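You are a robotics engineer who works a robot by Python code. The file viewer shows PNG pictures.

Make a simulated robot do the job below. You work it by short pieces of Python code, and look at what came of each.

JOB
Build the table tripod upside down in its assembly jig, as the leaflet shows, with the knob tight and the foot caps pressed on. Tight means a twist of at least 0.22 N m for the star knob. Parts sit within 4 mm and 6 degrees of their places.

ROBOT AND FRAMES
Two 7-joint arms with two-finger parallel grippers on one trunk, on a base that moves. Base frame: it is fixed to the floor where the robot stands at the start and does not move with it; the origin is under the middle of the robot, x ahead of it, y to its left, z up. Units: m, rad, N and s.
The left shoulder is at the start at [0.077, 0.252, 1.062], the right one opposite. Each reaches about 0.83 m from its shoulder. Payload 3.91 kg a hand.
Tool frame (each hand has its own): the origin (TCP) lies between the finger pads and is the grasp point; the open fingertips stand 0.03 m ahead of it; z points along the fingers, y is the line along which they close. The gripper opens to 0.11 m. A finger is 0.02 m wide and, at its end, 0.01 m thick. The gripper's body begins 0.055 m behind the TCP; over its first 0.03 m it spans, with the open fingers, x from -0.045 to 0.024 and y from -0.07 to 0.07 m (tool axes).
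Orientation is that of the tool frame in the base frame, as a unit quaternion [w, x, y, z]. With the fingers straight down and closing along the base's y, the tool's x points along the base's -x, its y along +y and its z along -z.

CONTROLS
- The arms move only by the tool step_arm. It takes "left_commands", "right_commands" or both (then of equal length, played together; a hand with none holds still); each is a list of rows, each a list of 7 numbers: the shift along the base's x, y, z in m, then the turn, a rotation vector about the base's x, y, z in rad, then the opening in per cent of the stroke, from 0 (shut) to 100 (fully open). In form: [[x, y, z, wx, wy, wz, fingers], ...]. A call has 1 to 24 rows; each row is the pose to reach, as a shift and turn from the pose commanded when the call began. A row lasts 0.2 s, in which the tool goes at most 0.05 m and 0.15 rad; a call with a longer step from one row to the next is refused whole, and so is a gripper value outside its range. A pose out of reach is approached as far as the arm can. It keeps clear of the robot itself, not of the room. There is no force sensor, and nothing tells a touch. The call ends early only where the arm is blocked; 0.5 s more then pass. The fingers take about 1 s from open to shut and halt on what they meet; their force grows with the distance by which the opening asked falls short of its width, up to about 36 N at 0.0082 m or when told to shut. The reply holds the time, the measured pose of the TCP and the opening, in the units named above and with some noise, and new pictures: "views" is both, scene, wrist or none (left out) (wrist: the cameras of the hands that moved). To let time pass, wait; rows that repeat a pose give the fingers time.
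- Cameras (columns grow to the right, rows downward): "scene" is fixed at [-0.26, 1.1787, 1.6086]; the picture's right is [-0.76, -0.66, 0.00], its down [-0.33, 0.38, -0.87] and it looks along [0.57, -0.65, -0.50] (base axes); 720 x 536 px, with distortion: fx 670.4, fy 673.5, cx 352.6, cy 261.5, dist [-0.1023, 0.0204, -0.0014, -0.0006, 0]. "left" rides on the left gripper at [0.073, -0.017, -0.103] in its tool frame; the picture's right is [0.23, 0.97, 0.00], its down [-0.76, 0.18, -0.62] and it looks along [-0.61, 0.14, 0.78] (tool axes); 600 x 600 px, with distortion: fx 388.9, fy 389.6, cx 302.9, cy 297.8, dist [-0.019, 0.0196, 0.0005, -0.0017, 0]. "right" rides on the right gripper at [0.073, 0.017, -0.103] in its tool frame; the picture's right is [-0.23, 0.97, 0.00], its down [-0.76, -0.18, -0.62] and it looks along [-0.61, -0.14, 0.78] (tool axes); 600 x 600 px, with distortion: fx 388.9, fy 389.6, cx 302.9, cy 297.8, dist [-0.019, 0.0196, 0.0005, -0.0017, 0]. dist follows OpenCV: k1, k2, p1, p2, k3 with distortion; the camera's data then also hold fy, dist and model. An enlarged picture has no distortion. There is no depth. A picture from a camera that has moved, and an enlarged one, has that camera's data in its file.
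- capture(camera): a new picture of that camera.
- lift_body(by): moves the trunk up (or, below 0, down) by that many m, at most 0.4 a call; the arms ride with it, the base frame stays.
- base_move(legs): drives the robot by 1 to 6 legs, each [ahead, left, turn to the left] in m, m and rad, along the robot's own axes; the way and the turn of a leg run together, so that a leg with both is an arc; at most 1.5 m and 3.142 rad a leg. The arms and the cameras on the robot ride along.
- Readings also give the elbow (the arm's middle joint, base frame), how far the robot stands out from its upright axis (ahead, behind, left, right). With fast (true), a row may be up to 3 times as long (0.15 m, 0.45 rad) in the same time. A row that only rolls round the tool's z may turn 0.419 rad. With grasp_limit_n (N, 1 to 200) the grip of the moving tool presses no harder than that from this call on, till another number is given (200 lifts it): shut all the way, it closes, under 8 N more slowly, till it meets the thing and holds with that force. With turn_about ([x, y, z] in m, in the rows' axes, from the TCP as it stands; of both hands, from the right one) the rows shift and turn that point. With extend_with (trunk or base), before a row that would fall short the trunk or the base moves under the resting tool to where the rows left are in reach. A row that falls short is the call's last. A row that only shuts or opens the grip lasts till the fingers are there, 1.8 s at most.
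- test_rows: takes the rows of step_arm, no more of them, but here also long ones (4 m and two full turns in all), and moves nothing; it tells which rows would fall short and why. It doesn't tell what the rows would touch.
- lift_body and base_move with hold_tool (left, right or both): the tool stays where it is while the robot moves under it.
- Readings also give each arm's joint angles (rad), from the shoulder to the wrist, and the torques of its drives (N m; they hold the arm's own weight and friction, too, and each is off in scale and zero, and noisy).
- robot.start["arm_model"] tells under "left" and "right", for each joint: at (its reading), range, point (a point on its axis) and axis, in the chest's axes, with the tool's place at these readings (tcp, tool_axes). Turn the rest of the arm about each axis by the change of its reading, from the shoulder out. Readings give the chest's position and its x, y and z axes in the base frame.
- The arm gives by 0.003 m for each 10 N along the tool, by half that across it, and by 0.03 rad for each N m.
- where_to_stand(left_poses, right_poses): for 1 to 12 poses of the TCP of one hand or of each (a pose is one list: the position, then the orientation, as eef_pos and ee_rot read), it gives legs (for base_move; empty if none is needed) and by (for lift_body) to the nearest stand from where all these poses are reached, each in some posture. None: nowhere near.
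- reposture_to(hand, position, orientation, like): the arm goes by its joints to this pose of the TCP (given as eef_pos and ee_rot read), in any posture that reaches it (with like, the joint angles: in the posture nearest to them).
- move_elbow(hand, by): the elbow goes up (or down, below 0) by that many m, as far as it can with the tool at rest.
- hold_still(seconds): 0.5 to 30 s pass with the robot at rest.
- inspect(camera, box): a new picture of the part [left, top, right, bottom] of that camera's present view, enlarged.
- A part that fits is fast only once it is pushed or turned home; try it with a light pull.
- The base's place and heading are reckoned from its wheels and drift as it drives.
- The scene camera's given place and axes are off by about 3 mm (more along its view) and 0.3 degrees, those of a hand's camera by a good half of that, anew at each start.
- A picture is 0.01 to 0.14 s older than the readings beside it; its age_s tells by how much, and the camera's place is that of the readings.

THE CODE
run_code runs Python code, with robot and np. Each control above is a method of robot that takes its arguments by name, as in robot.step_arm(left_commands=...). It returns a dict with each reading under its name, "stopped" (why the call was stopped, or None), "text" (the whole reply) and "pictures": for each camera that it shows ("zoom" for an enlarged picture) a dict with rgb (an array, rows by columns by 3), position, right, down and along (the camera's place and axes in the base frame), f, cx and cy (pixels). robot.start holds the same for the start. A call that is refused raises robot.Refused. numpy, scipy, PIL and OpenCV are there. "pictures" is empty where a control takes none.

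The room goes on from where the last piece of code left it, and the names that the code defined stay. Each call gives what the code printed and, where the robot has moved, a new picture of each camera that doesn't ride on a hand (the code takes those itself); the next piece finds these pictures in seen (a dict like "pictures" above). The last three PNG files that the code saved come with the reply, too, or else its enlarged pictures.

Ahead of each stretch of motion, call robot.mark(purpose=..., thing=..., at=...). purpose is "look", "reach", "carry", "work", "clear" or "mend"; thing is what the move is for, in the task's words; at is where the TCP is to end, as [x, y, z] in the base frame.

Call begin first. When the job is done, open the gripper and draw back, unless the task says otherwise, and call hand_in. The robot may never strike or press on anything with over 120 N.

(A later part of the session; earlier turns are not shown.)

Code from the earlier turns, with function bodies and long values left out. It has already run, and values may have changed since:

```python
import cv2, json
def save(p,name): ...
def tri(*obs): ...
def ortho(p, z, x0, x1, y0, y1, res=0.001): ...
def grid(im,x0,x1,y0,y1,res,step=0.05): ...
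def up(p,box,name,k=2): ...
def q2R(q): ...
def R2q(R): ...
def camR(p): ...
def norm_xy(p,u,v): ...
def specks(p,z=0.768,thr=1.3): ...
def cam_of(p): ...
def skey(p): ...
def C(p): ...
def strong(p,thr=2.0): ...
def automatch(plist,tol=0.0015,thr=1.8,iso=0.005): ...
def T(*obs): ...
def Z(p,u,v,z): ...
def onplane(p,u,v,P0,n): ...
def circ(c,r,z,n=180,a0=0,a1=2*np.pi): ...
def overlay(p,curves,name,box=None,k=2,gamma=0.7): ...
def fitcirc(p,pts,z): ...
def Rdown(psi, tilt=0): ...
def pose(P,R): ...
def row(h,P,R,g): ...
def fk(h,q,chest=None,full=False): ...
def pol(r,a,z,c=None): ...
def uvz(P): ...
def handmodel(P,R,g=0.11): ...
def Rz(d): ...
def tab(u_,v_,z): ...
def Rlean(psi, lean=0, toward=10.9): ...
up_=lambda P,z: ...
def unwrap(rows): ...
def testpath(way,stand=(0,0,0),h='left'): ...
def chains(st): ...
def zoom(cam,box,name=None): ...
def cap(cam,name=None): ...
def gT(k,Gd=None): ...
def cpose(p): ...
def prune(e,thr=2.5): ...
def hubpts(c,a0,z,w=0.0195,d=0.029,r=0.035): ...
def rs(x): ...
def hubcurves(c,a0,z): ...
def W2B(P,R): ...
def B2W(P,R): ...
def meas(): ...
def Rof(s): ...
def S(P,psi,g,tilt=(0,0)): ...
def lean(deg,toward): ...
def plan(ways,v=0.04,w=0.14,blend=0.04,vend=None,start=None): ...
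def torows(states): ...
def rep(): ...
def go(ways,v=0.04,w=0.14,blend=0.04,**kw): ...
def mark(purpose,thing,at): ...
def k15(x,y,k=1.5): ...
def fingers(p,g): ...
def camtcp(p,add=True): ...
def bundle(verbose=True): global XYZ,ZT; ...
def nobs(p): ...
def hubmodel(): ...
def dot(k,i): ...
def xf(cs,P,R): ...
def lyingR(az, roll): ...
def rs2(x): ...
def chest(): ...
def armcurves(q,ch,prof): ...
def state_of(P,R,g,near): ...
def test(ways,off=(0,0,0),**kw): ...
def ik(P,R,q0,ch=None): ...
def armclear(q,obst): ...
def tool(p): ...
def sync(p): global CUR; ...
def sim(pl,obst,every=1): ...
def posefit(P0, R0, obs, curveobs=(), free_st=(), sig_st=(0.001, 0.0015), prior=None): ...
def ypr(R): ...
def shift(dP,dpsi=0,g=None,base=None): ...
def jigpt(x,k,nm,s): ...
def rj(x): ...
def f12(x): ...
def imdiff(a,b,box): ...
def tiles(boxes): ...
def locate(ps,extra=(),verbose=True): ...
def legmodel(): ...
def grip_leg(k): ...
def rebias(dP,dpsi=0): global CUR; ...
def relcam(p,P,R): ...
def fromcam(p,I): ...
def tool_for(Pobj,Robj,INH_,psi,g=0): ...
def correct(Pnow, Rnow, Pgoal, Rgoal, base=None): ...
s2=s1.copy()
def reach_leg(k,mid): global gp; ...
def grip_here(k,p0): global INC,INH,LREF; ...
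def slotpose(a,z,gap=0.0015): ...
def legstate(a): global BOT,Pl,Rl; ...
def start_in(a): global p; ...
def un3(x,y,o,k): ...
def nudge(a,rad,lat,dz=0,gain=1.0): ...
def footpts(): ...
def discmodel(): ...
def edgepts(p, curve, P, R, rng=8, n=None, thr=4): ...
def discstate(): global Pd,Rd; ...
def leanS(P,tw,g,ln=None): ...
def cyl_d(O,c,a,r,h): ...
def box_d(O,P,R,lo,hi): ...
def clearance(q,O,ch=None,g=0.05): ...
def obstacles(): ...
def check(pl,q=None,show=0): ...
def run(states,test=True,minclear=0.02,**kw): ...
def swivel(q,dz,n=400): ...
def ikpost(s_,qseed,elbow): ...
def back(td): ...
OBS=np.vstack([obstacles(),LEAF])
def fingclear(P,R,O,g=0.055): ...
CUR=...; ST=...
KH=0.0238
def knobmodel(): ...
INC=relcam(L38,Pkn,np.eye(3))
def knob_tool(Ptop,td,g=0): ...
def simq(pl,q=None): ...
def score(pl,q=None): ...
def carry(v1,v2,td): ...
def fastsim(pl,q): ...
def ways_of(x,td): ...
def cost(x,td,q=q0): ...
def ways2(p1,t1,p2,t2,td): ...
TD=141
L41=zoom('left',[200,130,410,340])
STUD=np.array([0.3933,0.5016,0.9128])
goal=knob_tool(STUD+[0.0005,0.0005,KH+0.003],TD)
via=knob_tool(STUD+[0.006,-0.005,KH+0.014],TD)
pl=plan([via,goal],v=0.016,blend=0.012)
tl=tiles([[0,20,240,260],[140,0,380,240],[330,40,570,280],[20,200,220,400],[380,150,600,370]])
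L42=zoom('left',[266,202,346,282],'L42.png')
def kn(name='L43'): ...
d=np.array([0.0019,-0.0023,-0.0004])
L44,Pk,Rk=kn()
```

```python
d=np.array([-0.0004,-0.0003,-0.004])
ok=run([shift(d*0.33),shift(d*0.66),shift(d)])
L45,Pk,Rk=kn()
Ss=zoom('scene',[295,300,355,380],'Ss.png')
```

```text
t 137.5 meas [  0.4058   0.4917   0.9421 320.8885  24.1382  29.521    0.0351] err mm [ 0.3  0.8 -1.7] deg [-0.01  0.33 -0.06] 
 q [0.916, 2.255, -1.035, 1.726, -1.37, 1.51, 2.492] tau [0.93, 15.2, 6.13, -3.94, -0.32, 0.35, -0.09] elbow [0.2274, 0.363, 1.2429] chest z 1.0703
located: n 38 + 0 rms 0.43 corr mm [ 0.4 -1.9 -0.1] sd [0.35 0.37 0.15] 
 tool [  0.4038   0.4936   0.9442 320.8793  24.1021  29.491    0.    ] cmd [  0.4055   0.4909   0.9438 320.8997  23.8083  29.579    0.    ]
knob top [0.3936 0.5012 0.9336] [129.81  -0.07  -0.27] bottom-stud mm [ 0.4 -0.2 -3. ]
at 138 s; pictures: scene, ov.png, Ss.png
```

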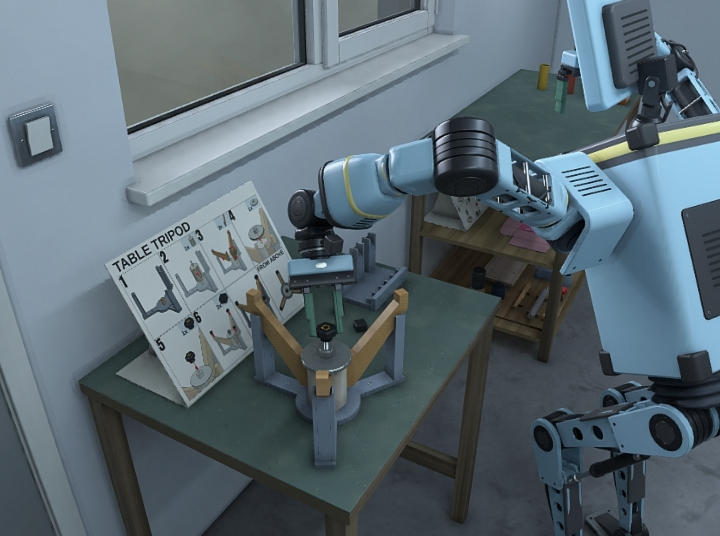

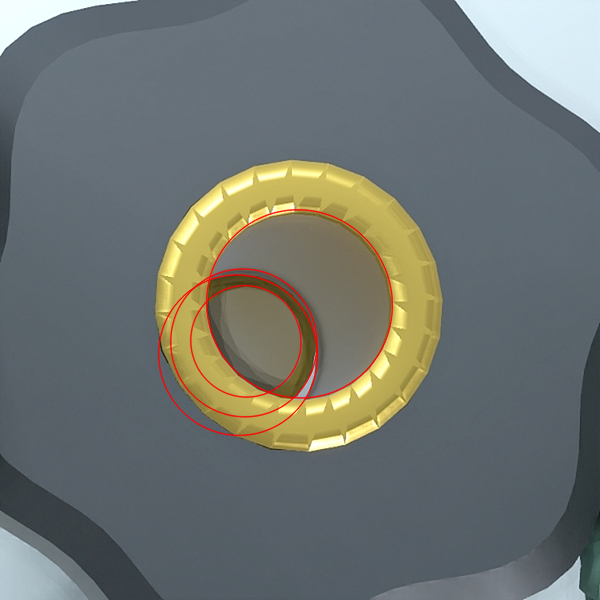

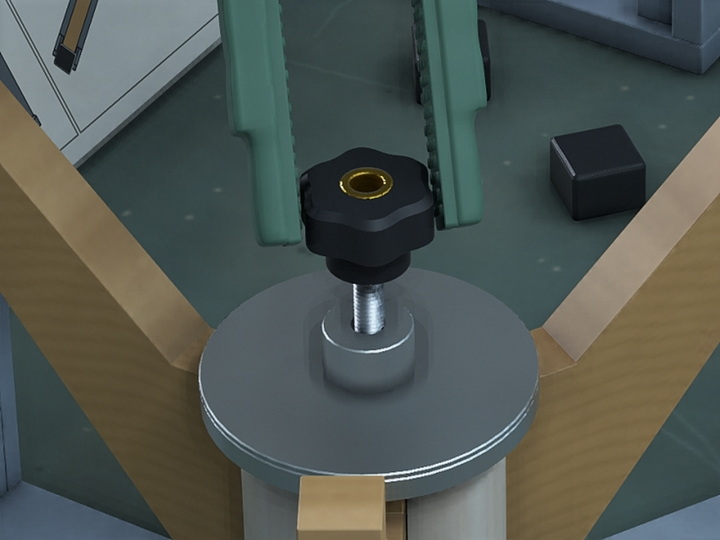

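```python
def knz():
    tl=tiles([[0,20,240,260],[140,0,380,240],[330,40,570,280],[20,200,220,400],[380,150,600,370]])
    locate(tl,verbose=False); Pt,Rt=tool(tl[0]); Pk,Rk=fromcam(tl[0],INC)
    p=zoom('left',[200,130,410,340])
    print('tool-cmd mm',((Pt-CUR[:3])*1000).round(1),'knob',ypr(Rk),'bottom-stud',((Pk-Rk[:,2]*KH-STUD)*1000).round(1),'slip',imdiff(L41,p,[265,285,345,365]))
    return (Pt-CUR[:3])[2],p
for i in range(5):
    d=np.array([0,0,-0.0035]); ok=run([shift(d*0.5),shift(d)])
    dz,L46=knz()
    if not ok or dz>0.0016: break
save(L46,'L46.png'); Ss=zoom('scene',[295,300,355,380],'Ss.png')
```

```text
t 138.2 meas [  0.4047   0.4912   0.9401 320.8885  24.1382  29.521    0.0351] err mm [-0.8  0.3 -0.2] deg [-0.01  0.33 -0.06] 
 q [0.913, 2.248, -1.038, 1.726, -1.374, 1.504, 2.498] tau [0.89, 15.31, 6.5, -3.77, -0.25, 0.28, -0.07] elbow [0.2275, 0.369, 1.2413] chest z 1.0703
tool-cmd mm [-1.3  2.5  0. ] knob [129.78   0.02  -0.32] bottom-stud [ 0.7 -0.4 -6.8] slip (0, 0, 0.75)
t 138.9 meas [  0.406    0.4916   0.9358 320.8885  24.1726  29.6247   0.0351] err mm [ 0.5  0.7 -1. ] deg [-0.01  0.36  0.05] 
 q [0.909, 2.243, -1.04, 1.728, -1.377, 1.501, 2.505] tau [1.02, 14.86, 7.22, -3.54, -0.1, 0.15, -0.07] elbow [0.2338, 0.3663, 1.2375] chest z 1.0703
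tool-cmd mm [-1.5  2.4  0. ] knob [129.82   0.01  -0.36] bottom-stud [  0.6  -0.4 -10.3] slip (0, 0, 0.77)
t 139.7 meas [  0.4054   0.4906   0.9333 320.8885  24.1726  29.6247   0.0351] err mm [-0.1 -0.3 -0. ] deg [-0.01  0.36  0.05] 
 q [0.909, 2.239, -1.044, 1.73, -1.379, 1.494, 2.51] tau [2.0, 14.94, 6.44, -3.65, 0.06, 0.21, -0.16] elbow [0.2318, 0.3647, 1.2404] chest z 1.0703
tool-cmd mm [-1.5  2.   1.2] knob [129.79  -0.01  -0.38] bottom-stud [  0.5  -0.9 -12.7] slip (0, 0, 0.75)
t 140.4 meas [  0.4065   0.4923   0.9282 320.8885  24.0301  29.5627   0.0351] err mm [ 1.   1.4 -1.6] deg [-0.01  0.22 -0.02] 
 q [0.908, 2.232, -1.049, 1.73, -1.381, 1.487, 2.513] tau [2.11, 16.26, 6.91, -3.97, -0.19, 0.42, -0.1] elbow [0.2312, 0.3675, 1.2386] chest z 1.0702
tool-cmd mm [-1.4  2.  -0.1] knob [129.76   0.02  -0.25] bottom-stud [  0.6  -1.  -17.5] slip (0, 0, 0.69)
t 140.9 meas [  0.4065   0.4922   0.9281 320.7338  24.1925  29.5061   0.0351] err mm [1.  1.3 1.8] deg [-0.17  0.38 -0.07] 
 q [0.906, 2.231, -1.049, 1.728, -1.382, 1.487, 2.513] tau [1.55, 12.41, 5.2, -2.26, 0.47, -0.59, -0.01] elbow [0.2336, 0.3676, 1.2368] chest z 1.0703
tool-cmd mm [-1.6  2.1  3.6] knob [129.8   -0.04  -0.26] bottom-stud [  0.4  -0.8 -17.3] slip (0, 0, 0.69)
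at 141 s; pictures: scene, L46.png, Ss.png
```

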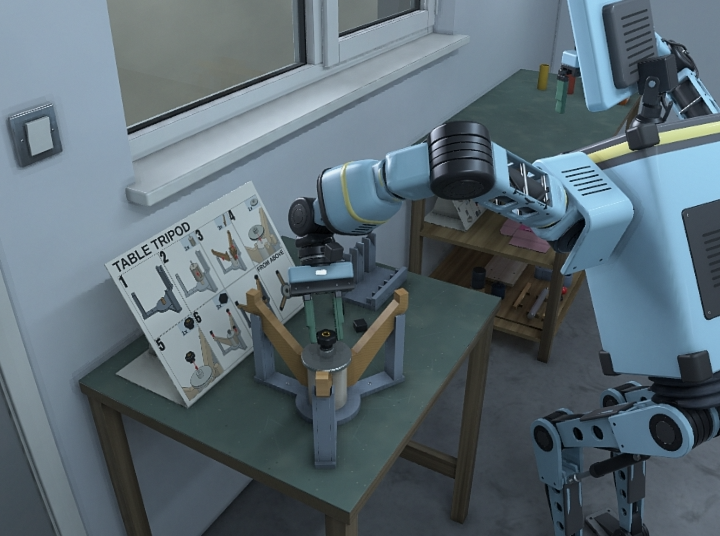

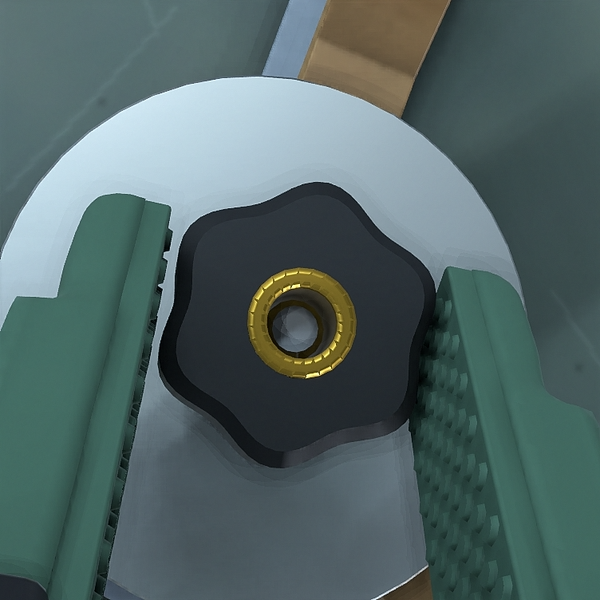

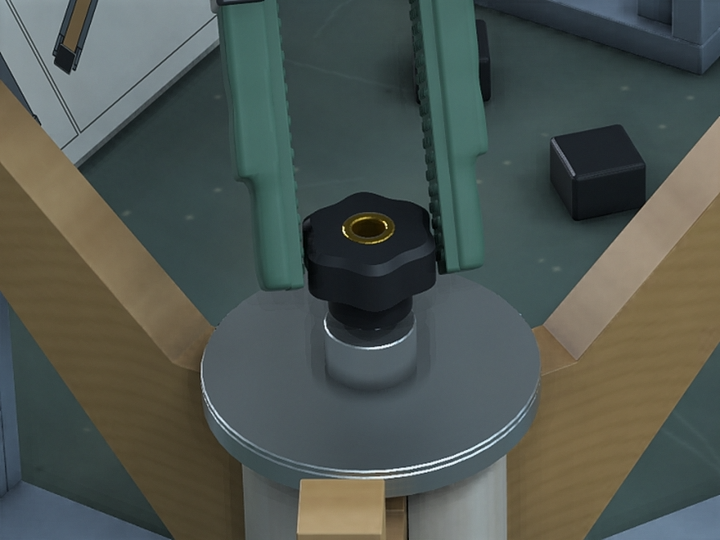

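```python
KZ=0.9128-0.0174+KH; print('knob top',KZ)
KC=np.array([0.3935,0.5012])
for ps in (380,395,405):
    pl=plan([S([*KC,0.921],ps,50)],start=shift([0,0,0.003],g=50))
    w_,e_,qe=check(pl); print(ps,len(pl),w_,e_,qe.round(2),min(fingclear(s_[:3],Rof(s_),OBS,0.055) for s_ in pl))
pl=plan([S([*KC,0.921],395,50)],start=shift([0,0,0.003],g=50)); w_,e_,qe=check(pl,show=2)
roll=np.array([S([*KC,0.921],p_,0) for p_ in np.arange(395,20,-24)])
print(check(roll,q=qe,show=1)[:2])
allr=np.vstack([pl[::2],pl[-1:],roll[1:]]); print(len(allr))
print(robot.test_rows(left_commands=torows(allr[:24]))['text'])
```

```text
knob top 0.9192
380 10 (0.048, 'hand', 0, array([0.23, 0.37, 1.24])) 0.0 [ 1.08  2.42 -1.38  1.7  -0.79  0.99  3.  ] 0.013956096171088518
395 12 (0.047, 'hand', 0, array([0.23, 0.37, 1.24])) 0.0001 [ 0.78  2.46 -1.41  1.7  -0.42  0.84  3.  ] 0.013549745007642671
405 13 (0.047, 'hand', 0, array([0.23, 0.37, 1.24])) 0.0003 [ 0.62  2.48 -1.43  1.7  -0.19  0.8   3.  ] 0.01337996552330823
[0.405 0.491 0.929] [ 0.93  2.24 -1.07  1.73 -1.36  1.46  2.57] 0.0 0.047 hand [0.23 0.37 1.24]
[0.403 0.493 0.927] [ 1.    2.28 -1.13  1.74 -1.3   1.38  2.75] 0.0 0.063 hand [0.21 0.37 1.24]
[0.4   0.495 0.926] [ 1.07  2.31 -1.19  1.73 -1.24  1.3   2.92] 0.0 0.067 hand [0.19 0.37 1.24]
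[0.398 0.497 0.924] [ 0.95  2.38 -1.25  1.73 -1.02  1.09  3.  ] 0.0001 0.07 hand [0.2  0.35 1.27]
[0.396 0.499 0.923] [ 0.82  2.44 -1.32  1.72 -0.71  0.92  3.  ] 0.0 0.077 hand [0.22 0.33 1.29]
[0.394 0.501 0.921] [ 0.78  2.46 -1.4   1.7  -0.47  0.85  3.  ] 0.0 0.069 hand [0.22 0.32 1.29]
[0.394 0.501 0.921] [ 0.78  2.46 -1.41  1.7  -0.42  0.84  3.  ] 0.0 0.067 hand [0.22 0.32 1.29]
[0.394 0.501 0.921] [ 0.78  2.46 -1.41  1.7  -0.42  0.84  3.  ] 0.0 0.067 hand [0.22 0.32 1.29]
[0.394 0.501 0.921] [ 0.88  2.45 -1.4   1.7  -0.56  0.89  2.69] 0.0 0.077 hand [0.2  0.34 1.29]
[0.394 0.501 0.921] [ 0.99  2.43 -1.39  1.7  -0.69  0.94  2.36] 0.0 0.079 hand [0.18 0.35 1.27]
[0.394 0.501 0.921] [ 1.09  2.42 -1.38  1.7  -0.8   0.99  2.02] 0.0 0.068 hand [0.16 0.36 1.26]
[0.394 0.501 0.921] [ 1.19  2.4  -1.38  1.7  -0.9   1.05  1.66] 0.0 0.063 hand [0.15 0.37 1.25]
[0.394 0.501 0.921] [ 1.28  2.39 -1.37  1.7  -0.98  1.11  1.29] 0.0 0.067 hand [0.14 0.38 1.23]
[0.394 0.501 0.921] [ 1.36  2.38 -1.37  1.7  -1.05  1.17  0.91] 0.0 0.077 hand [0.13 0.38 1.22]
[0.394 0.501 0.921] [ 1.44  2.37 -1.37  1.7  -1.11  1.22  0.52] 0.0 0.079 hand [0.12 0.39 1.2 ]
[0.394 0.501 0.921] [ 1.51  2.36 -1.37  1.7  -1.16  1.27  0.13] 0.0 0.067 hand [0.12 0.39 1.19]
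[0.394 0.501 0.921] [ 1.57  2.35 -1.37  1.7  -1.2   1.31 -0.27] 0.0 0.063 hand [0.11 0.4  1.18]
[0.394 0.501 0.921] [ 1.63  2.34 -1.37  1.7  -1.24  1.35 -0.68] 0.0 0.067 hand [0.11 0.4  1.17]
[0.394 0.501 0.921] [ 1.68  2.33 -1.38  1.7  -1.27  1.39 -1.09] 0.0 0.077 hand [0.1  0.4  1.16]
[0.394 0.501 0.921] [ 1.72  2.33 -1.38  1.7  -1.3   1.42 -1.49] 0.0 0.078 hand [0.1  0.41 1.15]
[0.394 0.501 0.921] [ 1.76  2.32 -1.38  1.7  -1.33  1.45 -1.91] 0.0 0.068 hand [0.1  0.41 1.14]
[0.394 0.501 0.921] [ 1.8   2.32 -1.38  1.7  -1.35  1.48 -2.32] 0.0 0.063 hand [0.1  0.41 1.13]
[0.394 0.501 0.921] [ 1.83  2.31 -1.39  1.7  -1.37  1.5  -2.73] 0.0 0.067 hand [0.1  0.41 1.13]
((0.063, 'hand', 9, array([0.11, 0.4 , 1.18])), 0.0)
22
every row is in reach
at 141 s; pictures: scene
```

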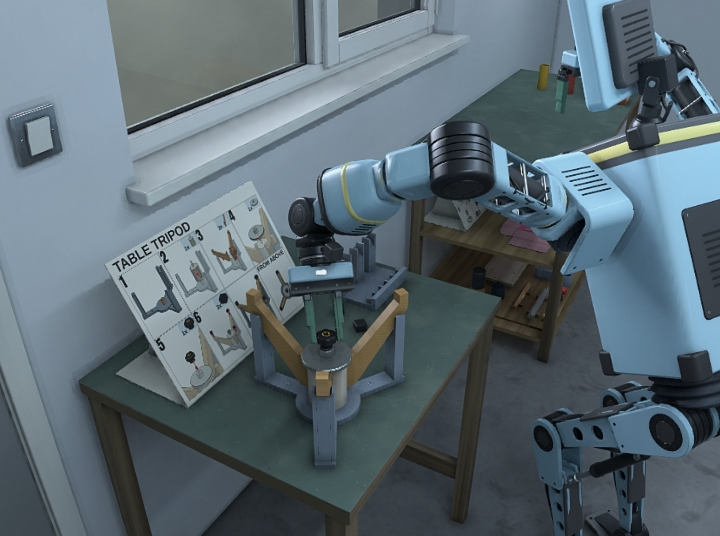

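```python
mark('reach','star knob',[*KC,0.920])
s0=shift([0,0,0.003]); s1=shift([0,0,0.003],g=50)
pl=np.vstack([s0,s1,plan([S([KC[0]+0.0008,KC[1]-0.0008,0.920],350,50)],start=s1)])
print(check(pl)[:2],len(pl))
ok=run(pl)
L47f=cap('left','L47f.png')
Ss=zoom('scene',[295,300,355,380],'Ss.png')
```

```text
((0.044, 'hand', 0, array([0.24, 0.37, 1.24])), 0.0) 10
t 143.6 meas [  0.3934   0.5024   0.9199 349.8028   0.2325  -0.0231   0.0552] err mm [-0.9  2.  -0.1] deg [-0.2   0.23 -0.02] 
 q [1.349, 2.381, -1.368, 1.693, -1.038, 1.161, 2.628] tau [-4.18, 11.14, 7.92, -3.06, 0.01, -0.12, -0.06] elbow [0.1257, 0.3831, 1.2187] chest z 1.0689
at 144 s; pictures: scene, L47f.png, Ss.png
```

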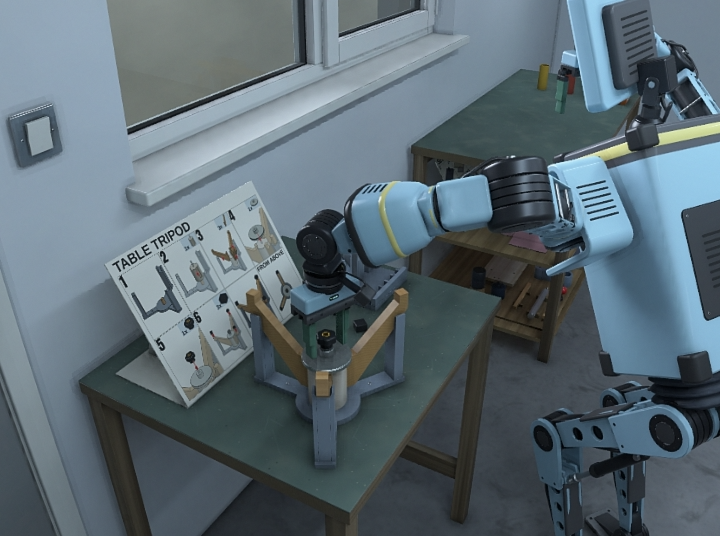

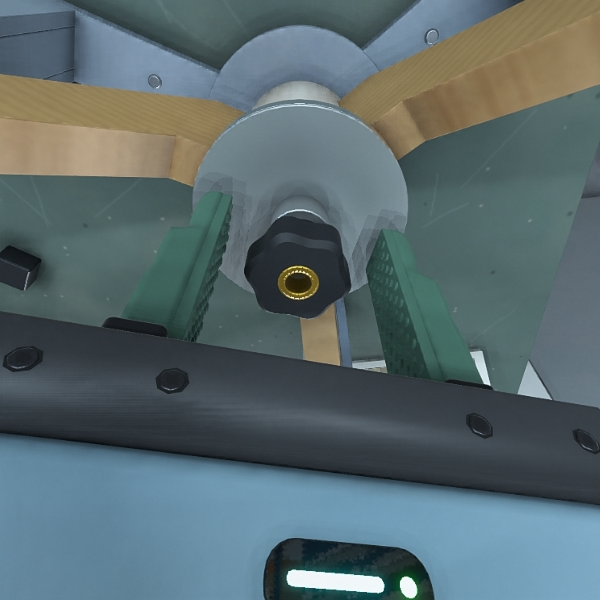

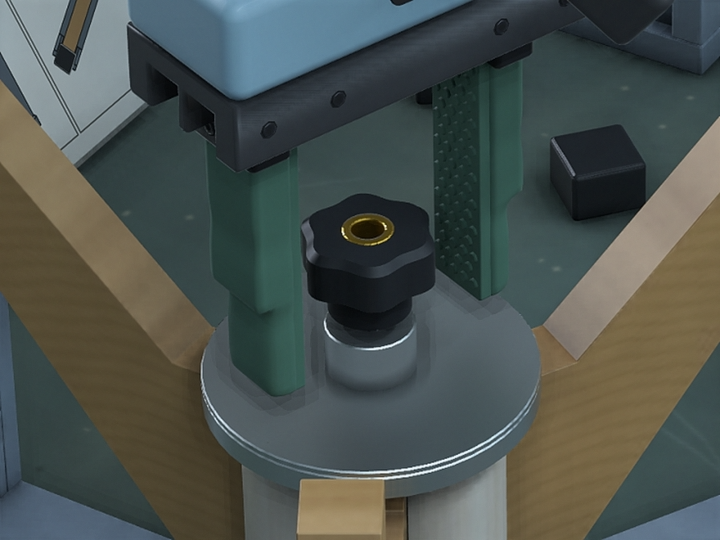

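```python
VT=[[0,150,220,370],[380,130,600,370],[180,0,420,200],[400,200,600,400]]
tl=tiles(VT); locate(tl)
L47=zoom('left',[235,205,365,335],'L47.png')
from scipy import ndimage as ndi
def brass(p):
    a=p['rgb'].astype(float); m=(a[...,0]>a[...,2]*1.9+8)&(a[...,1]>a[...,2]*1.6+8)&(a[...,1]>0.72*a[...,0])&(a[...,0]>70)
    m=ndi.binary_closing(m,iterations=3); l,n=ndi.label(m); best=None
    for i in range(1,n+1):
        mm=l==i; f=ndi.binary_fill_holes(mm)
        if f.sum()>1.15*mm.sum() and (best is None or f.sum()>best.sum()): best=f
    if best is None: return None
    cs,_=cv2.findContours(best.astype(np.uint8),cv2.RETR_EXTERNAL,cv2.CHAIN_APPROX_NONE)
    return cv2.fitEllipse(cv2.convexHull(max(cs,key=len)))
eL=brass(L47); eS=brass(Ss); print(eL,eS)
print(T((L47,*eL[0]),(Ss,*eS[0])), Z(L47,*eL[0],KZ), Z(Ss,*eS[0],KZ))
```

```text
located: n 17 + 0 rms 0.64 corr mm [ 0.3 -2.1 -0.6] sd [0.44 0.41 0.16] 
 tool [  0.3912   0.5029   0.9198 349.938    0.1972   0.0202   0.    ] cmd [  0.3943   0.5004   0.92   350.       0.       0.      50.    ]
((291.03045654296875, 357.6434631347656), (153.46405029296875, 188.12979125976562), 90.5398941040039) ((367.6402893066406, 229.56768798828125), (29.595623016357422, 49.7978401184082), 89.7332763671875)
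(array([0.3939, 0.5008, 0.919 ]), [0.0, 0.0]) [0.3938 0.5008 0.9192] [0.3936 0.501  0.9192]
at 144 s; pictures: L47.png
```

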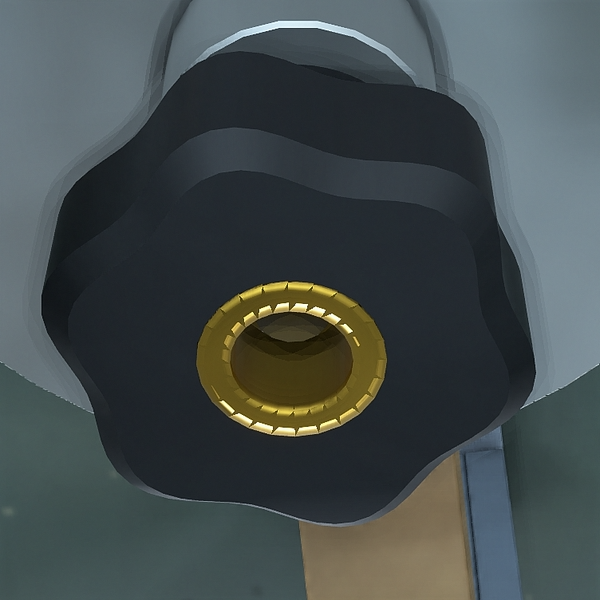

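```python
d=np.array([0.0023,-0.0019,0])
ok=run([shift(d*0.5,g=44),shift(d,g=39)])
def knobrel(show=False):
    tl=tiles(VT); locate(tl,verbose=False); p=zoom('left',[235,205,365,335]); s=zoom('scene',[295,300,355,380]); eL=brass(p); eS=brass(s); Pt,Rt=tool(p)
    K=T((p,*eL[0]),(s,*eS[0]))[0] if eS is not None and 40<eS[1][1]<60 else None
    K2=Z(p,*eL[0],KZ)
    print('tool',Pt.round(4),'tool-cmd',((Pt-CUR[:3])*1000).round(1),'knob tri',K,'knob@KZ',K2,'knob-tool mm',((K2-Pt)*1000).round(1),'ring',np.round(eL[0],1),np.round(eL[1],1))
    return p,s,K,K2,Pt
L48,Ss,K,K2,Pt=knobrel()
```

```text
t 144.2 meas [  0.3972   0.4994   0.9207 349.917    0.2325  -0.0228   0.0451] err mm [0.6 0.9 0.7] deg [-0.08  0.23 -0.02] 
 q [1.344, 2.377, -1.361, 1.698, -1.038, 1.159, 2.639] tau [-4.03, 11.32, 7.68, -3.27, 0.06, -0.19, -0.09] elbow [0.128, 0.384, 1.2184] chest z 1.0689
tool [0.3941 0.4997 0.9199] tool-cmd [-2.5  1.2 -0.1] knob tri [0.3941 0.5006 0.9187] knob@KZ [0.3939 0.5006 0.9192] knob-tool mm [-0.2  0.9 -0.7] ring [335.1 327. ] [157.8 190.6]
at 144 s; pictures: scene, 891_zoom.png, 892_zoom.png, 893_zoom.png
```

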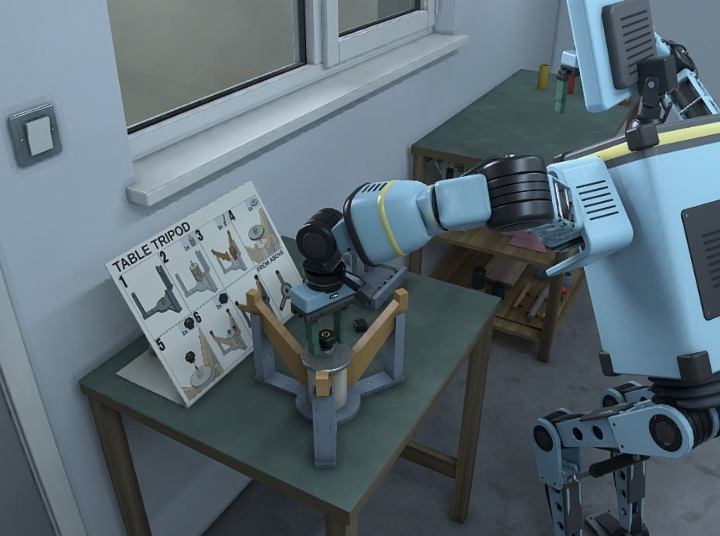

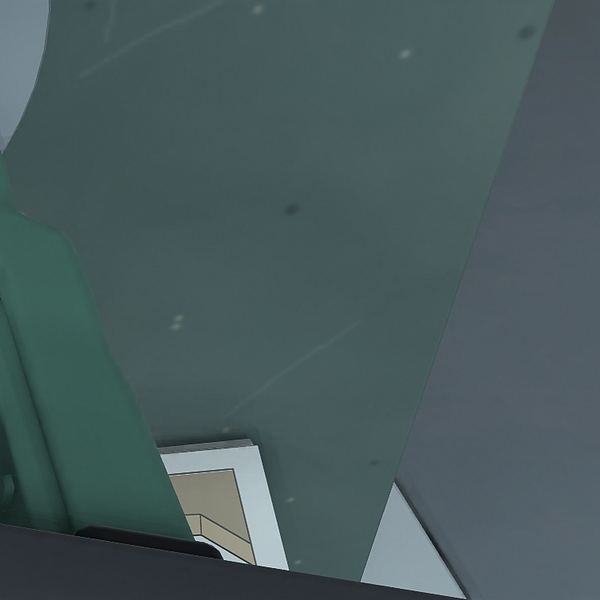

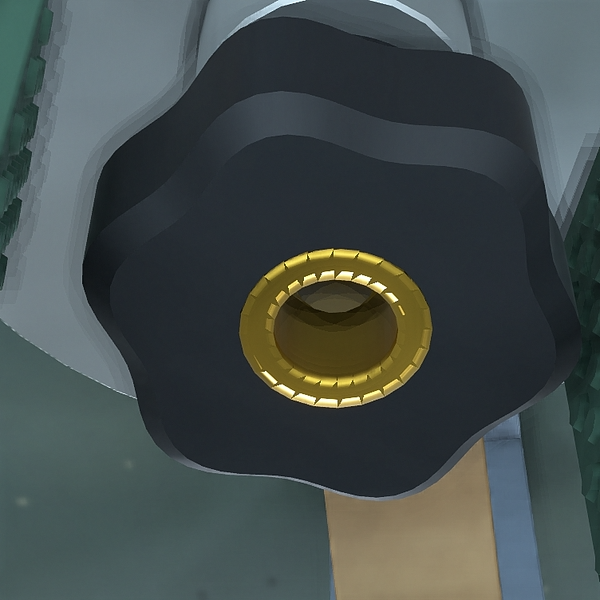

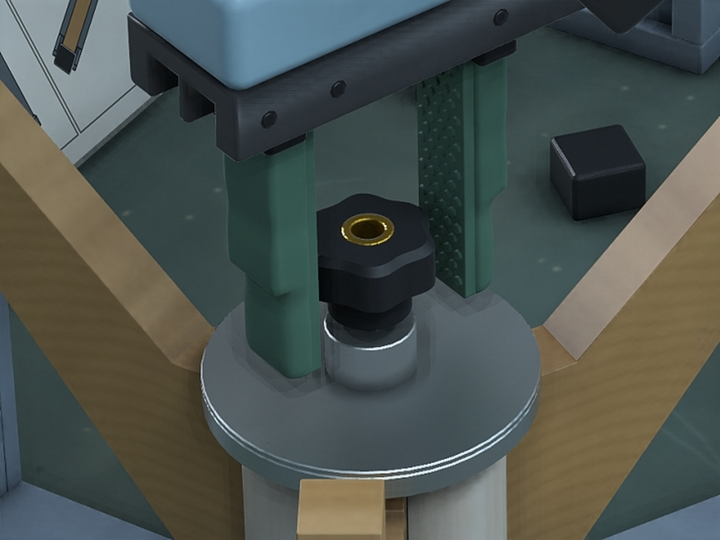

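```python
def tau7(n=12):
    return np.array([robot.capture(camera='left')['left_joint torques'] if False else robot.capture(camera='left')[TK] for i in range(n)]).mean(0)
TK=[k for k in ST if k.startswith('left') and 'torq' in k][0]; print(TK)
t_free=tau7(); print('free',t_free.round(3))
mark('work','star knob',CUR[:3])
s1=shift([0,0,0],g=0); s2=shift([0,0,-0.0015],g=0)
pl=np.array([s1,s2]+[shift([0,0,0],-a,base=s2) for a in (10,30,52,74,96,118,140,160,170)])
ok=run(pl,grasp_limit_n=15)
print(tau7().round(3))
L49,Ss,K,K2,Pt=knobrel(); save(L49,'L49.png'); save(Ss,'Ss.png')
```

```text
left_joint torques
Traceback (most recent call last):
  File "code120", line 4, in <module>
    t_free=tau7(); print('free',t_free.round(3))
  File "code120", line 2, in tau7
    return np.array([robot.capture(camera='left')['left_joint torques'] if False else robot.capture(camera='left')[TK] for i in range(n)]).mean(0)
                                                                                      ~~~~~~~~~~~~~~~~~~~~~~~~~~~~^^^^
KeyError: 'left_joint torques'
at 144 s; pictures: none, as the robot has not moved
```

```python
r=robot.capture(camera='left'); print([k for k in r]); print(r['text'][:600])
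r=robot.test_rows(left_commands=[[0,0,0,0,0,0,39]]); print([k for k in r]); print(r['text'][:600])
print(ST['text'])
```

```text
['stopped', 'text', 'taken', 'pictures']
taken
['stopped', 'text', 'every row is in reach', 'pictures']
every row is in reach
time_s: 144.2
left_eef_pos: [0.3923, 0.5019, 0.9207]
left_ee_rot: [0.0, 0.084, 0.996, 0.002]
left_gripper_width: 0.0451
left_joint angles: [1.344, 2.377, -1.361, 1.698, -1.038, 1.159, 2.639]
left_joint torques: [-4.03, 11.32, 7.68, -3.27, 0.06, -0.19, -0.09]
left_elbow: [0.128, 0.384, 1.2184]
right_eef_pos: [0.3242, -0.2794, 1.1789]
right_ee_rot: [0.0, 0.196, 0.981, 0.0]
right_gripper_width: 0.11
right_joint angles: [2.623, 0.234, -1.136, 1.656, -0.997, 2.014, -1.478]
right_joint torques: [12.0, 2.08, 8.6, -4.0, -0.11, -0.02, -0.13]
right_elbow: [0.22, -0.5299, 1.2217]
left joints allow a turn about the tool's z of: [5.76, -1.92]
trunk travel left (down, up): [-0.321, 0.194]
robot x, y, heading: [0.002, -0.111, -0.396]
stands out: [0.442, 0.312, 0.775, 0.372]
chest position: [0.0574, -0.1344, 1.0689]
chest axes: [[0.7781, -0.3245, -0.5379], [0.3849, 0.923, 0.0], [0.4964, -0.207, 0.843]]
at 144 s; pictures: scene
```

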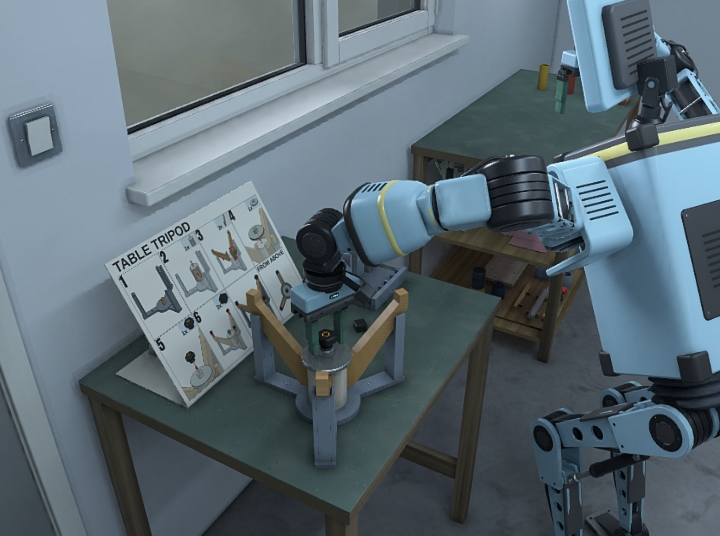

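```python
mark('work','star knob',CUR[:3])
s1=shift([0,0,0],g=0); s2=shift([0,0,-0.0015],g=0)
pl=np.array([s1,s2]+[shift([0,0,0],-a,base=s2) for a in (10,30,52,74,96,118,140,160,170)])
ok=run(pl,grasp_limit_n=15)
L49,Ss,K,K2,Pt=knobrel(); save(L49,'L49.png'); save(Ss,'Ss.png')
```

```text
t 147.7 meas [  0.3951   0.5      0.9191 180.0169   0.463    0.1111   0.0309] err mm [-1.5  1.5  0.6] deg [0.02 0.46 0.11] 
 q [1.751, 2.318, -1.381, 1.7, -1.332, 1.443, -0.204] tau [-3.96, 2.65, 9.9, 0.07, 1.02, -1.19, -0.22] elbow [0.0958, 0.4082, 1.1407] chest z 1.0696
tool [0.394  0.4997 0.9194] tool-cmd [-2.6  1.2  0.9] knob tri None knob@KZ [0.3947 0.5004 0.9192] knob-tool mm [ 0.7  0.6 -0.2] ring [316.5 323.6] [158.4 189.8]
at 148 s; pictures: scene, L49.png, Ss.png
```

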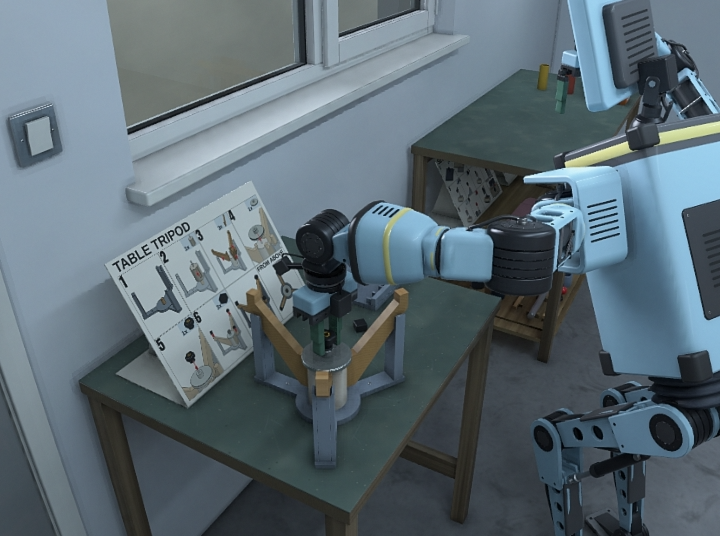

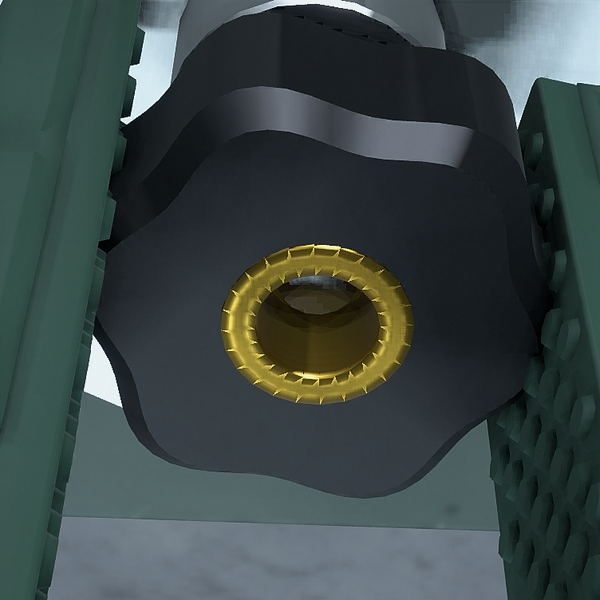

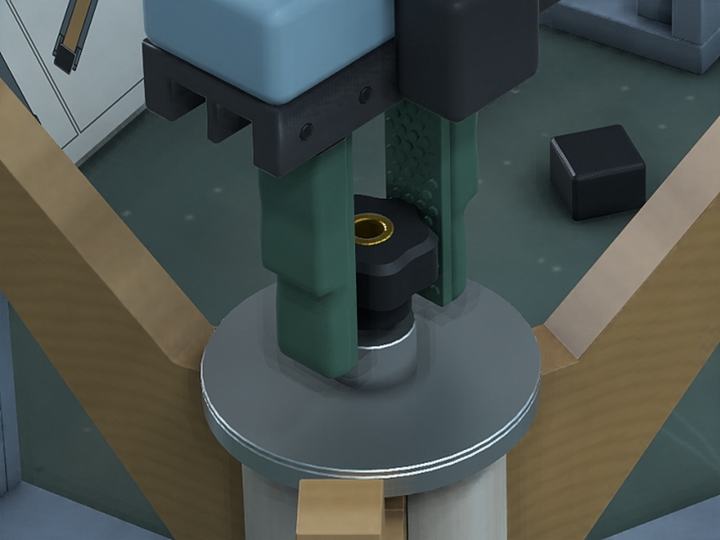

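```python
def rolls(b,tot,step=22.5):
    n=int(np.ceil(abs(tot)/step+0.9)); w=np.ones(n); w[0]=0.55; w[-1]=0.5
    return [shift([0,0,0],a,base=b) for a in np.cumsum(w)/w.sum()*tot]
r1=rolls(CUR,-148); print(np.round([r[3] for r in r1]))
print(check(np.array(r1),show=3)[:2])
ok=run(r1); print([l for l in ST['text'].split('\n') if 'allow' in l])
Ss=zoom('scene',[295,300,355,380],'Ss.png'); L50=zoom('left',[235,205,365,335],'L50.png')
```

```text
[168. 147. 126. 105.  84.  63.  42.  32.]
[0.397 0.498 0.919] [ 1.77  2.31 -1.38  1.7  -1.34  1.46 -0.4 ] 0.0 0.059 hand [0.1  0.41 1.14]
[0.397 0.498 0.919] [ 1.86  2.3  -1.39  1.7  -1.39  1.52 -1.49] 0.0 0.076 hand [0.1  0.41 1.12]
[0.397 0.498 0.919] [ 1.93  2.29 -1.4   1.7  -1.43  1.57 -2.58] 0.0 0.061 hand [0.1  0.41 1.11]
[0.397 0.498 0.919] [ 1.94  2.29 -1.4   1.7  -1.44  1.57 -2.76] 0.0 0.066 hand [0.1  0.41 1.1 ]
((0.059, 'hand', 0, array([0.1 , 0.41, 1.14])), 0.0)
t 149.6 meas [ 0.3951  0.4996  0.9194 31.7169  0.3661 -0.0195  0.0309] err mm [-1.5  1.1  0.9] deg [-0.28  0.37 -0.02] 
 q [1.93, 2.293, -1.393, 1.696, -1.436, 1.574, -2.768] tau [-4.72, 2.03, 8.59, 0.01, 0.89, 0.11, -0.12] elbow [0.0953, 0.4133, 1.1019] chest z 1.0688
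["left joints allow a turn about the tool's z of: [0.175, -6.283]"]
at 150 s; pictures: scene, Ss.png, L50.png
```

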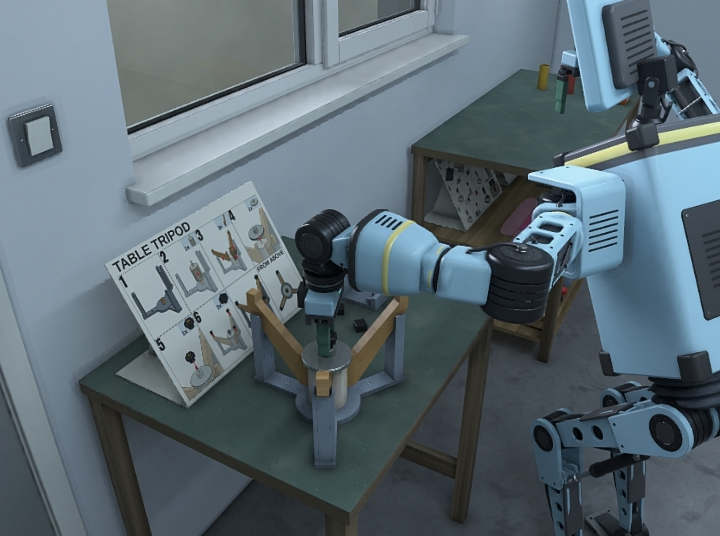

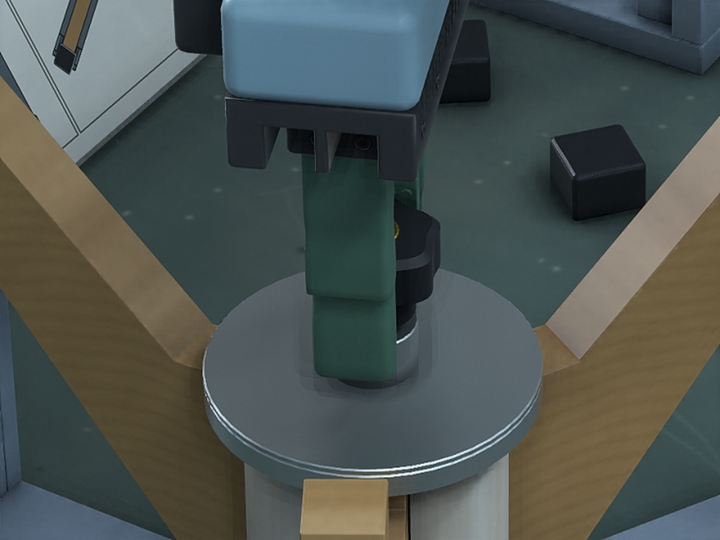

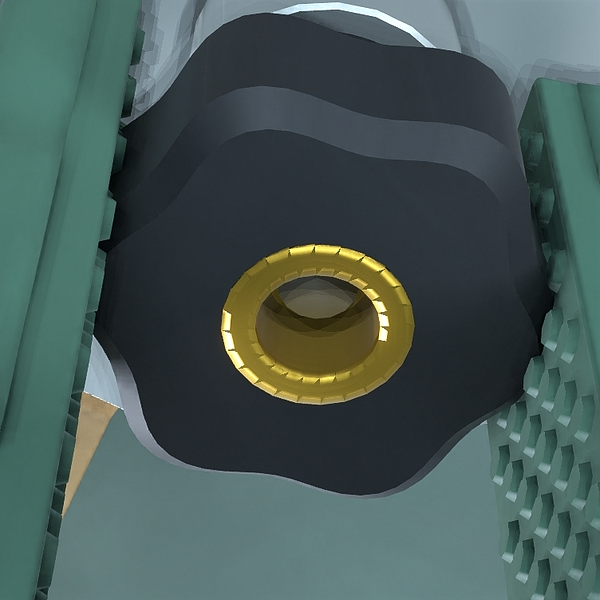

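```python
mark('reach','star knob',CUR[:3])
s1=shift([0,0,0],g=43)
pl=np.array([s1]+rolls(s1,300,23.5)); print(np.round(pl[:,3]),check(pl)[:2])
ok=run(pl)
L51,Ss,K,K2,Pt=knobrel(); save(L51,'L51.png'); save(Ss,'Ss.png')
```

```text
[ 32.  45.  68.  91. 114. 137. 160. 183. 206. 229. 252. 275. 298. 321.
 332.] ((0.06, 'hand', 1, array([0.1 , 0.41, 1.11])), 0.0)
t 153.4 meas [  0.396    0.4999   0.9181 332.0143   0.2546   0.053    0.0466] err mm [-0.6  1.4 -0.4] deg [0.01 0.25 0.05] 
 q [1.419, 2.361, -1.363, 1.696, -1.1, 1.211, 2.358] tau [-4.25, 10.72, 8.31, -2.84, 0.06, -0.23, -0.05] elbow [0.1206, 0.3869, 1.2045] chest z 1.0685
tool [0.3944 0.5    0.9184] tool-cmd [-2.2  1.5 -0.1] knob tri [0.3939 0.5006 0.9177] knob@KZ [0.3929 0.5009 0.9192] knob-tool mm [-1.5  0.8  0.8] ring [329.2 322. ] [158.6 191.6]
at 153 s; pictures: scene, L51.png, Ss.png
```

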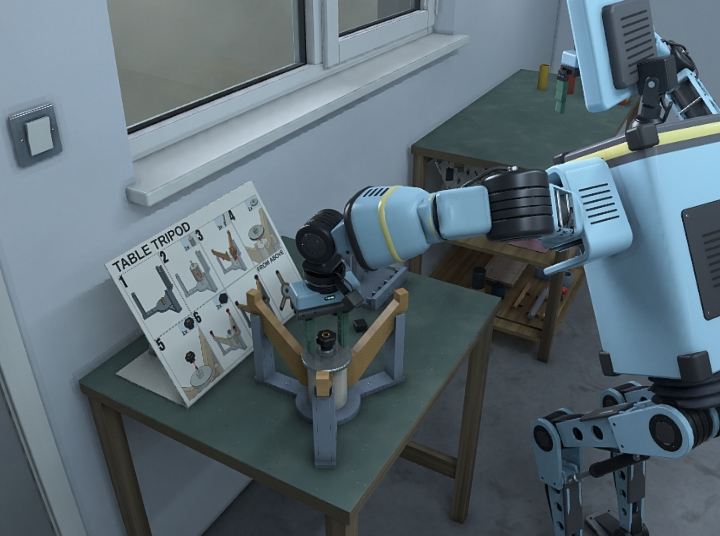

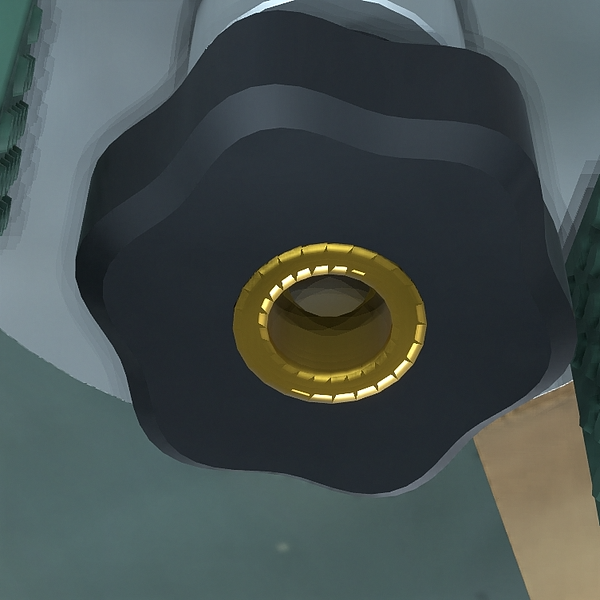

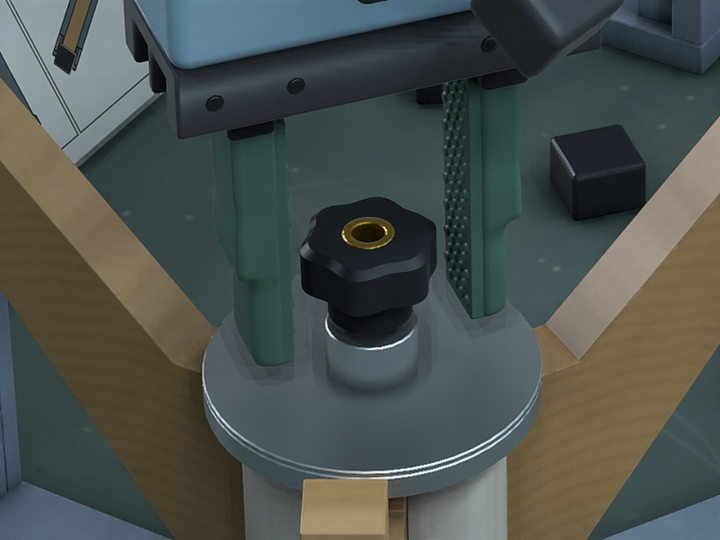

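```python
def stroke(tot=-300,lim=15):
    mark('work','star knob',CUR[:3])
    s1=shift([0,0,0],g=0); pl=np.array([s1]+rolls(s1,tot,23.5))
    return run(pl,grasp_limit_n=lim)
def rollback(tot=300):
    mark('reach','star knob',CUR[:3])
    s1=shift([0,0,0],g=43); pl=np.array([s1]+rolls(s1,tot,23.5))
    return run(pl)
ok=stroke()
L52=zoom('left',[235,205,365,335],'L52.png'); t7=ST[TK][6]; print('tau7',t7,imdiff(L50,L52,[110,120,520,480]))
if ok and abs(t7+0.12)<0.17 and abs(ST['left_gripper_width']-0.0309)<0.0012:
    ok=rollback()
    L53,Ss,K,K2,Pt=knobrel(); save(L53,'L53.png'); save(Ss,'Ss.png')
```

```text
t 157.6 meas [ 0.3963  0.5003  0.9183 31.9689 -0.2929  0.6289  0.0306] err mm [-0.3  1.8 -0.2] deg [-0.03 -0.29  0.63] 
 q [1.932, 2.286, -1.396, 1.686, -1.435, 1.585, -2.768] tau [-4.31, 1.76, 9.87, -0.5, 0.83, -0.42, -0.1] elbow [0.0968, 0.4174, 1.104] chest z 1.0687
tau7 -0.1 (1, -5, 0.85)
t 161.3 meas [  0.3958   0.4996   0.9188 332.3754   0.2543   0.0538   0.0469] err mm [-0.8  1.1  0.3] deg [0.38 0.25 0.05] 
 q [1.435, 2.36, -1.361, 1.698, -1.114, 1.22, 2.372] tau [-4.34, 10.03, 7.76, -3.4, 0.13, -0.23, -0.13] elbow [0.1197, 0.3911, 1.2025] chest z 1.0687
tool [0.3947 0.5002 0.9188] tool-cmd [-1.9  1.7  0.3] knob tri [0.3938 0.5009 0.9168] knob@KZ [0.3922 0.5013 0.9192] knob-tool mm [-2.5  1.   0.4] ring [328.5 306.7] [158.9 190. ]
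at 161 s; pictures: scene, L52.png, L53.png, Ss.png
```

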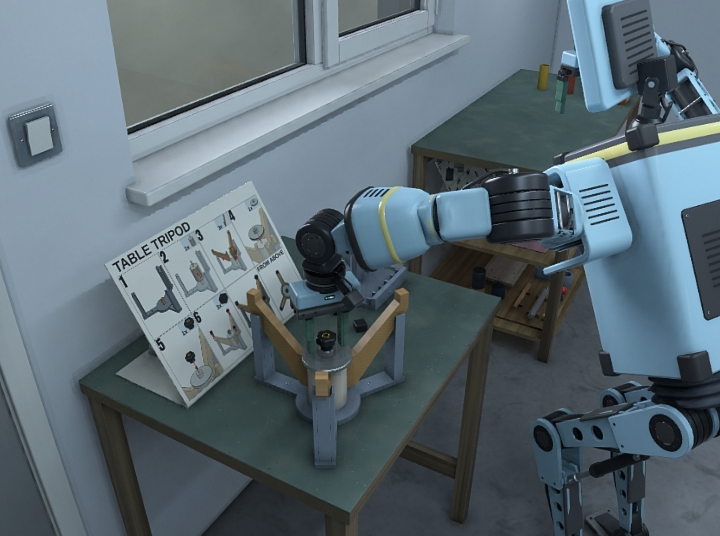

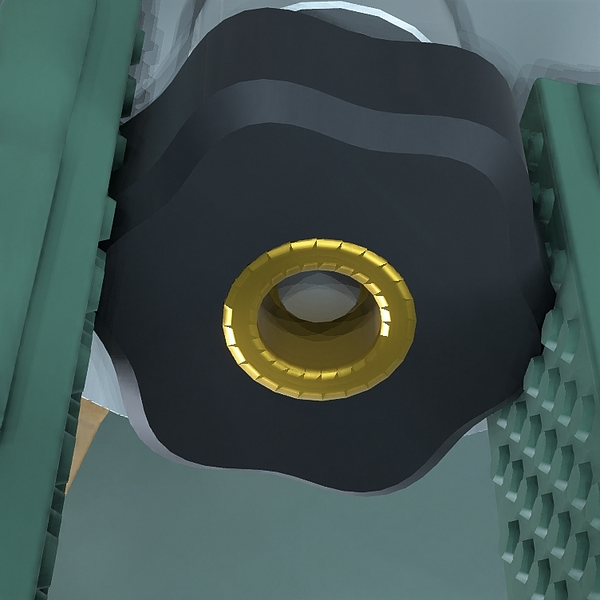

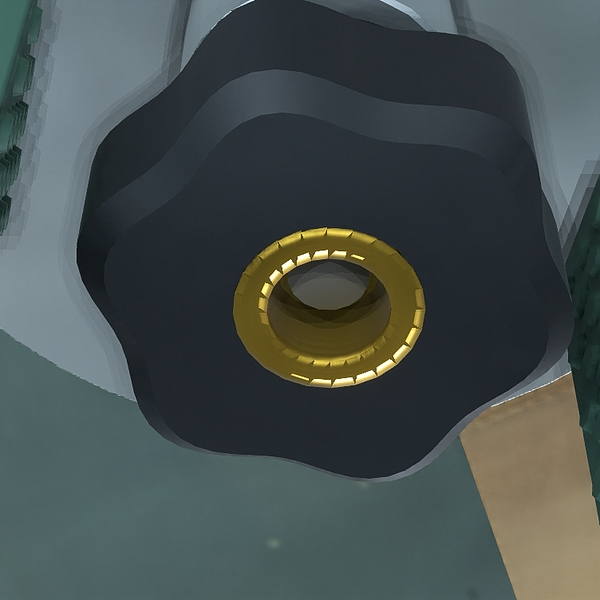

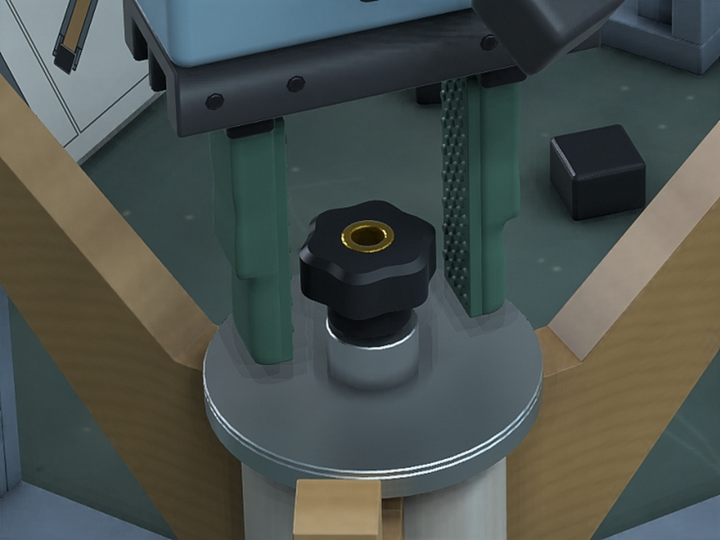

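```python
ok=stroke()
L54=zoom('left',[235,205,365,335],'L54.png'); t7=ST[TK][6]; dd=imdiff(L52,L54,[110,120,520,480]); print('tau7',t7,dd)
if ok and abs(t7+0.12)<0.15 and abs(ST['left_gripper_width']-0.0309)<0.0012 and dd[2]>0.6:
    ok=rollback()
    L55,Ss,K,K2,Pt=knobrel(); save(L55,'L55.png'); save(Ss,'Ss.png')
```

```text
t 165.9 meas [ 0.3959  0.4993  0.9183 31.8588  0.1629  0.281   0.0308] err mm [-0.7  0.8 -0.2] deg [-0.14  0.16  0.28] 
 q [1.939, 2.29, -1.395, 1.693, -1.442, 1.585, -2.765] tau [-4.32, 3.3, 8.85, 0.23, 0.93, 0.01, -0.22] elbow [0.0951, 0.4174, 1.1024] chest z 1.0687
tau7 -0.22 (2, -17, 0.89)
t 169.7 meas [  0.3953   0.4992   0.9189 332.3754   0.2266  -0.0574   0.0467] err mm [-1.3  0.7  0.4] deg [ 0.38  0.23 -0.06] 
 q [1.445, 2.36, -1.365, 1.698, -1.121, 1.225, 2.372] tau [-4.44, 10.66, 8.06, -2.96, 0.18, -0.19, -0.08] elbow [0.1183, 0.3904, 1.2006] chest z 1.069
tool [0.3946 0.5002 0.9189] tool-cmd [-2.   1.7  0.4] knob tri [0.3941 0.5003 0.9153] knob@KZ [0.3915 0.5009 0.9192] knob-tool mm [-3.1  0.6  0.3] ring [320.9 299.6] [157.4 188.7]
at 170 s; pictures: scene, L54.png, L55.png, Ss.png
```

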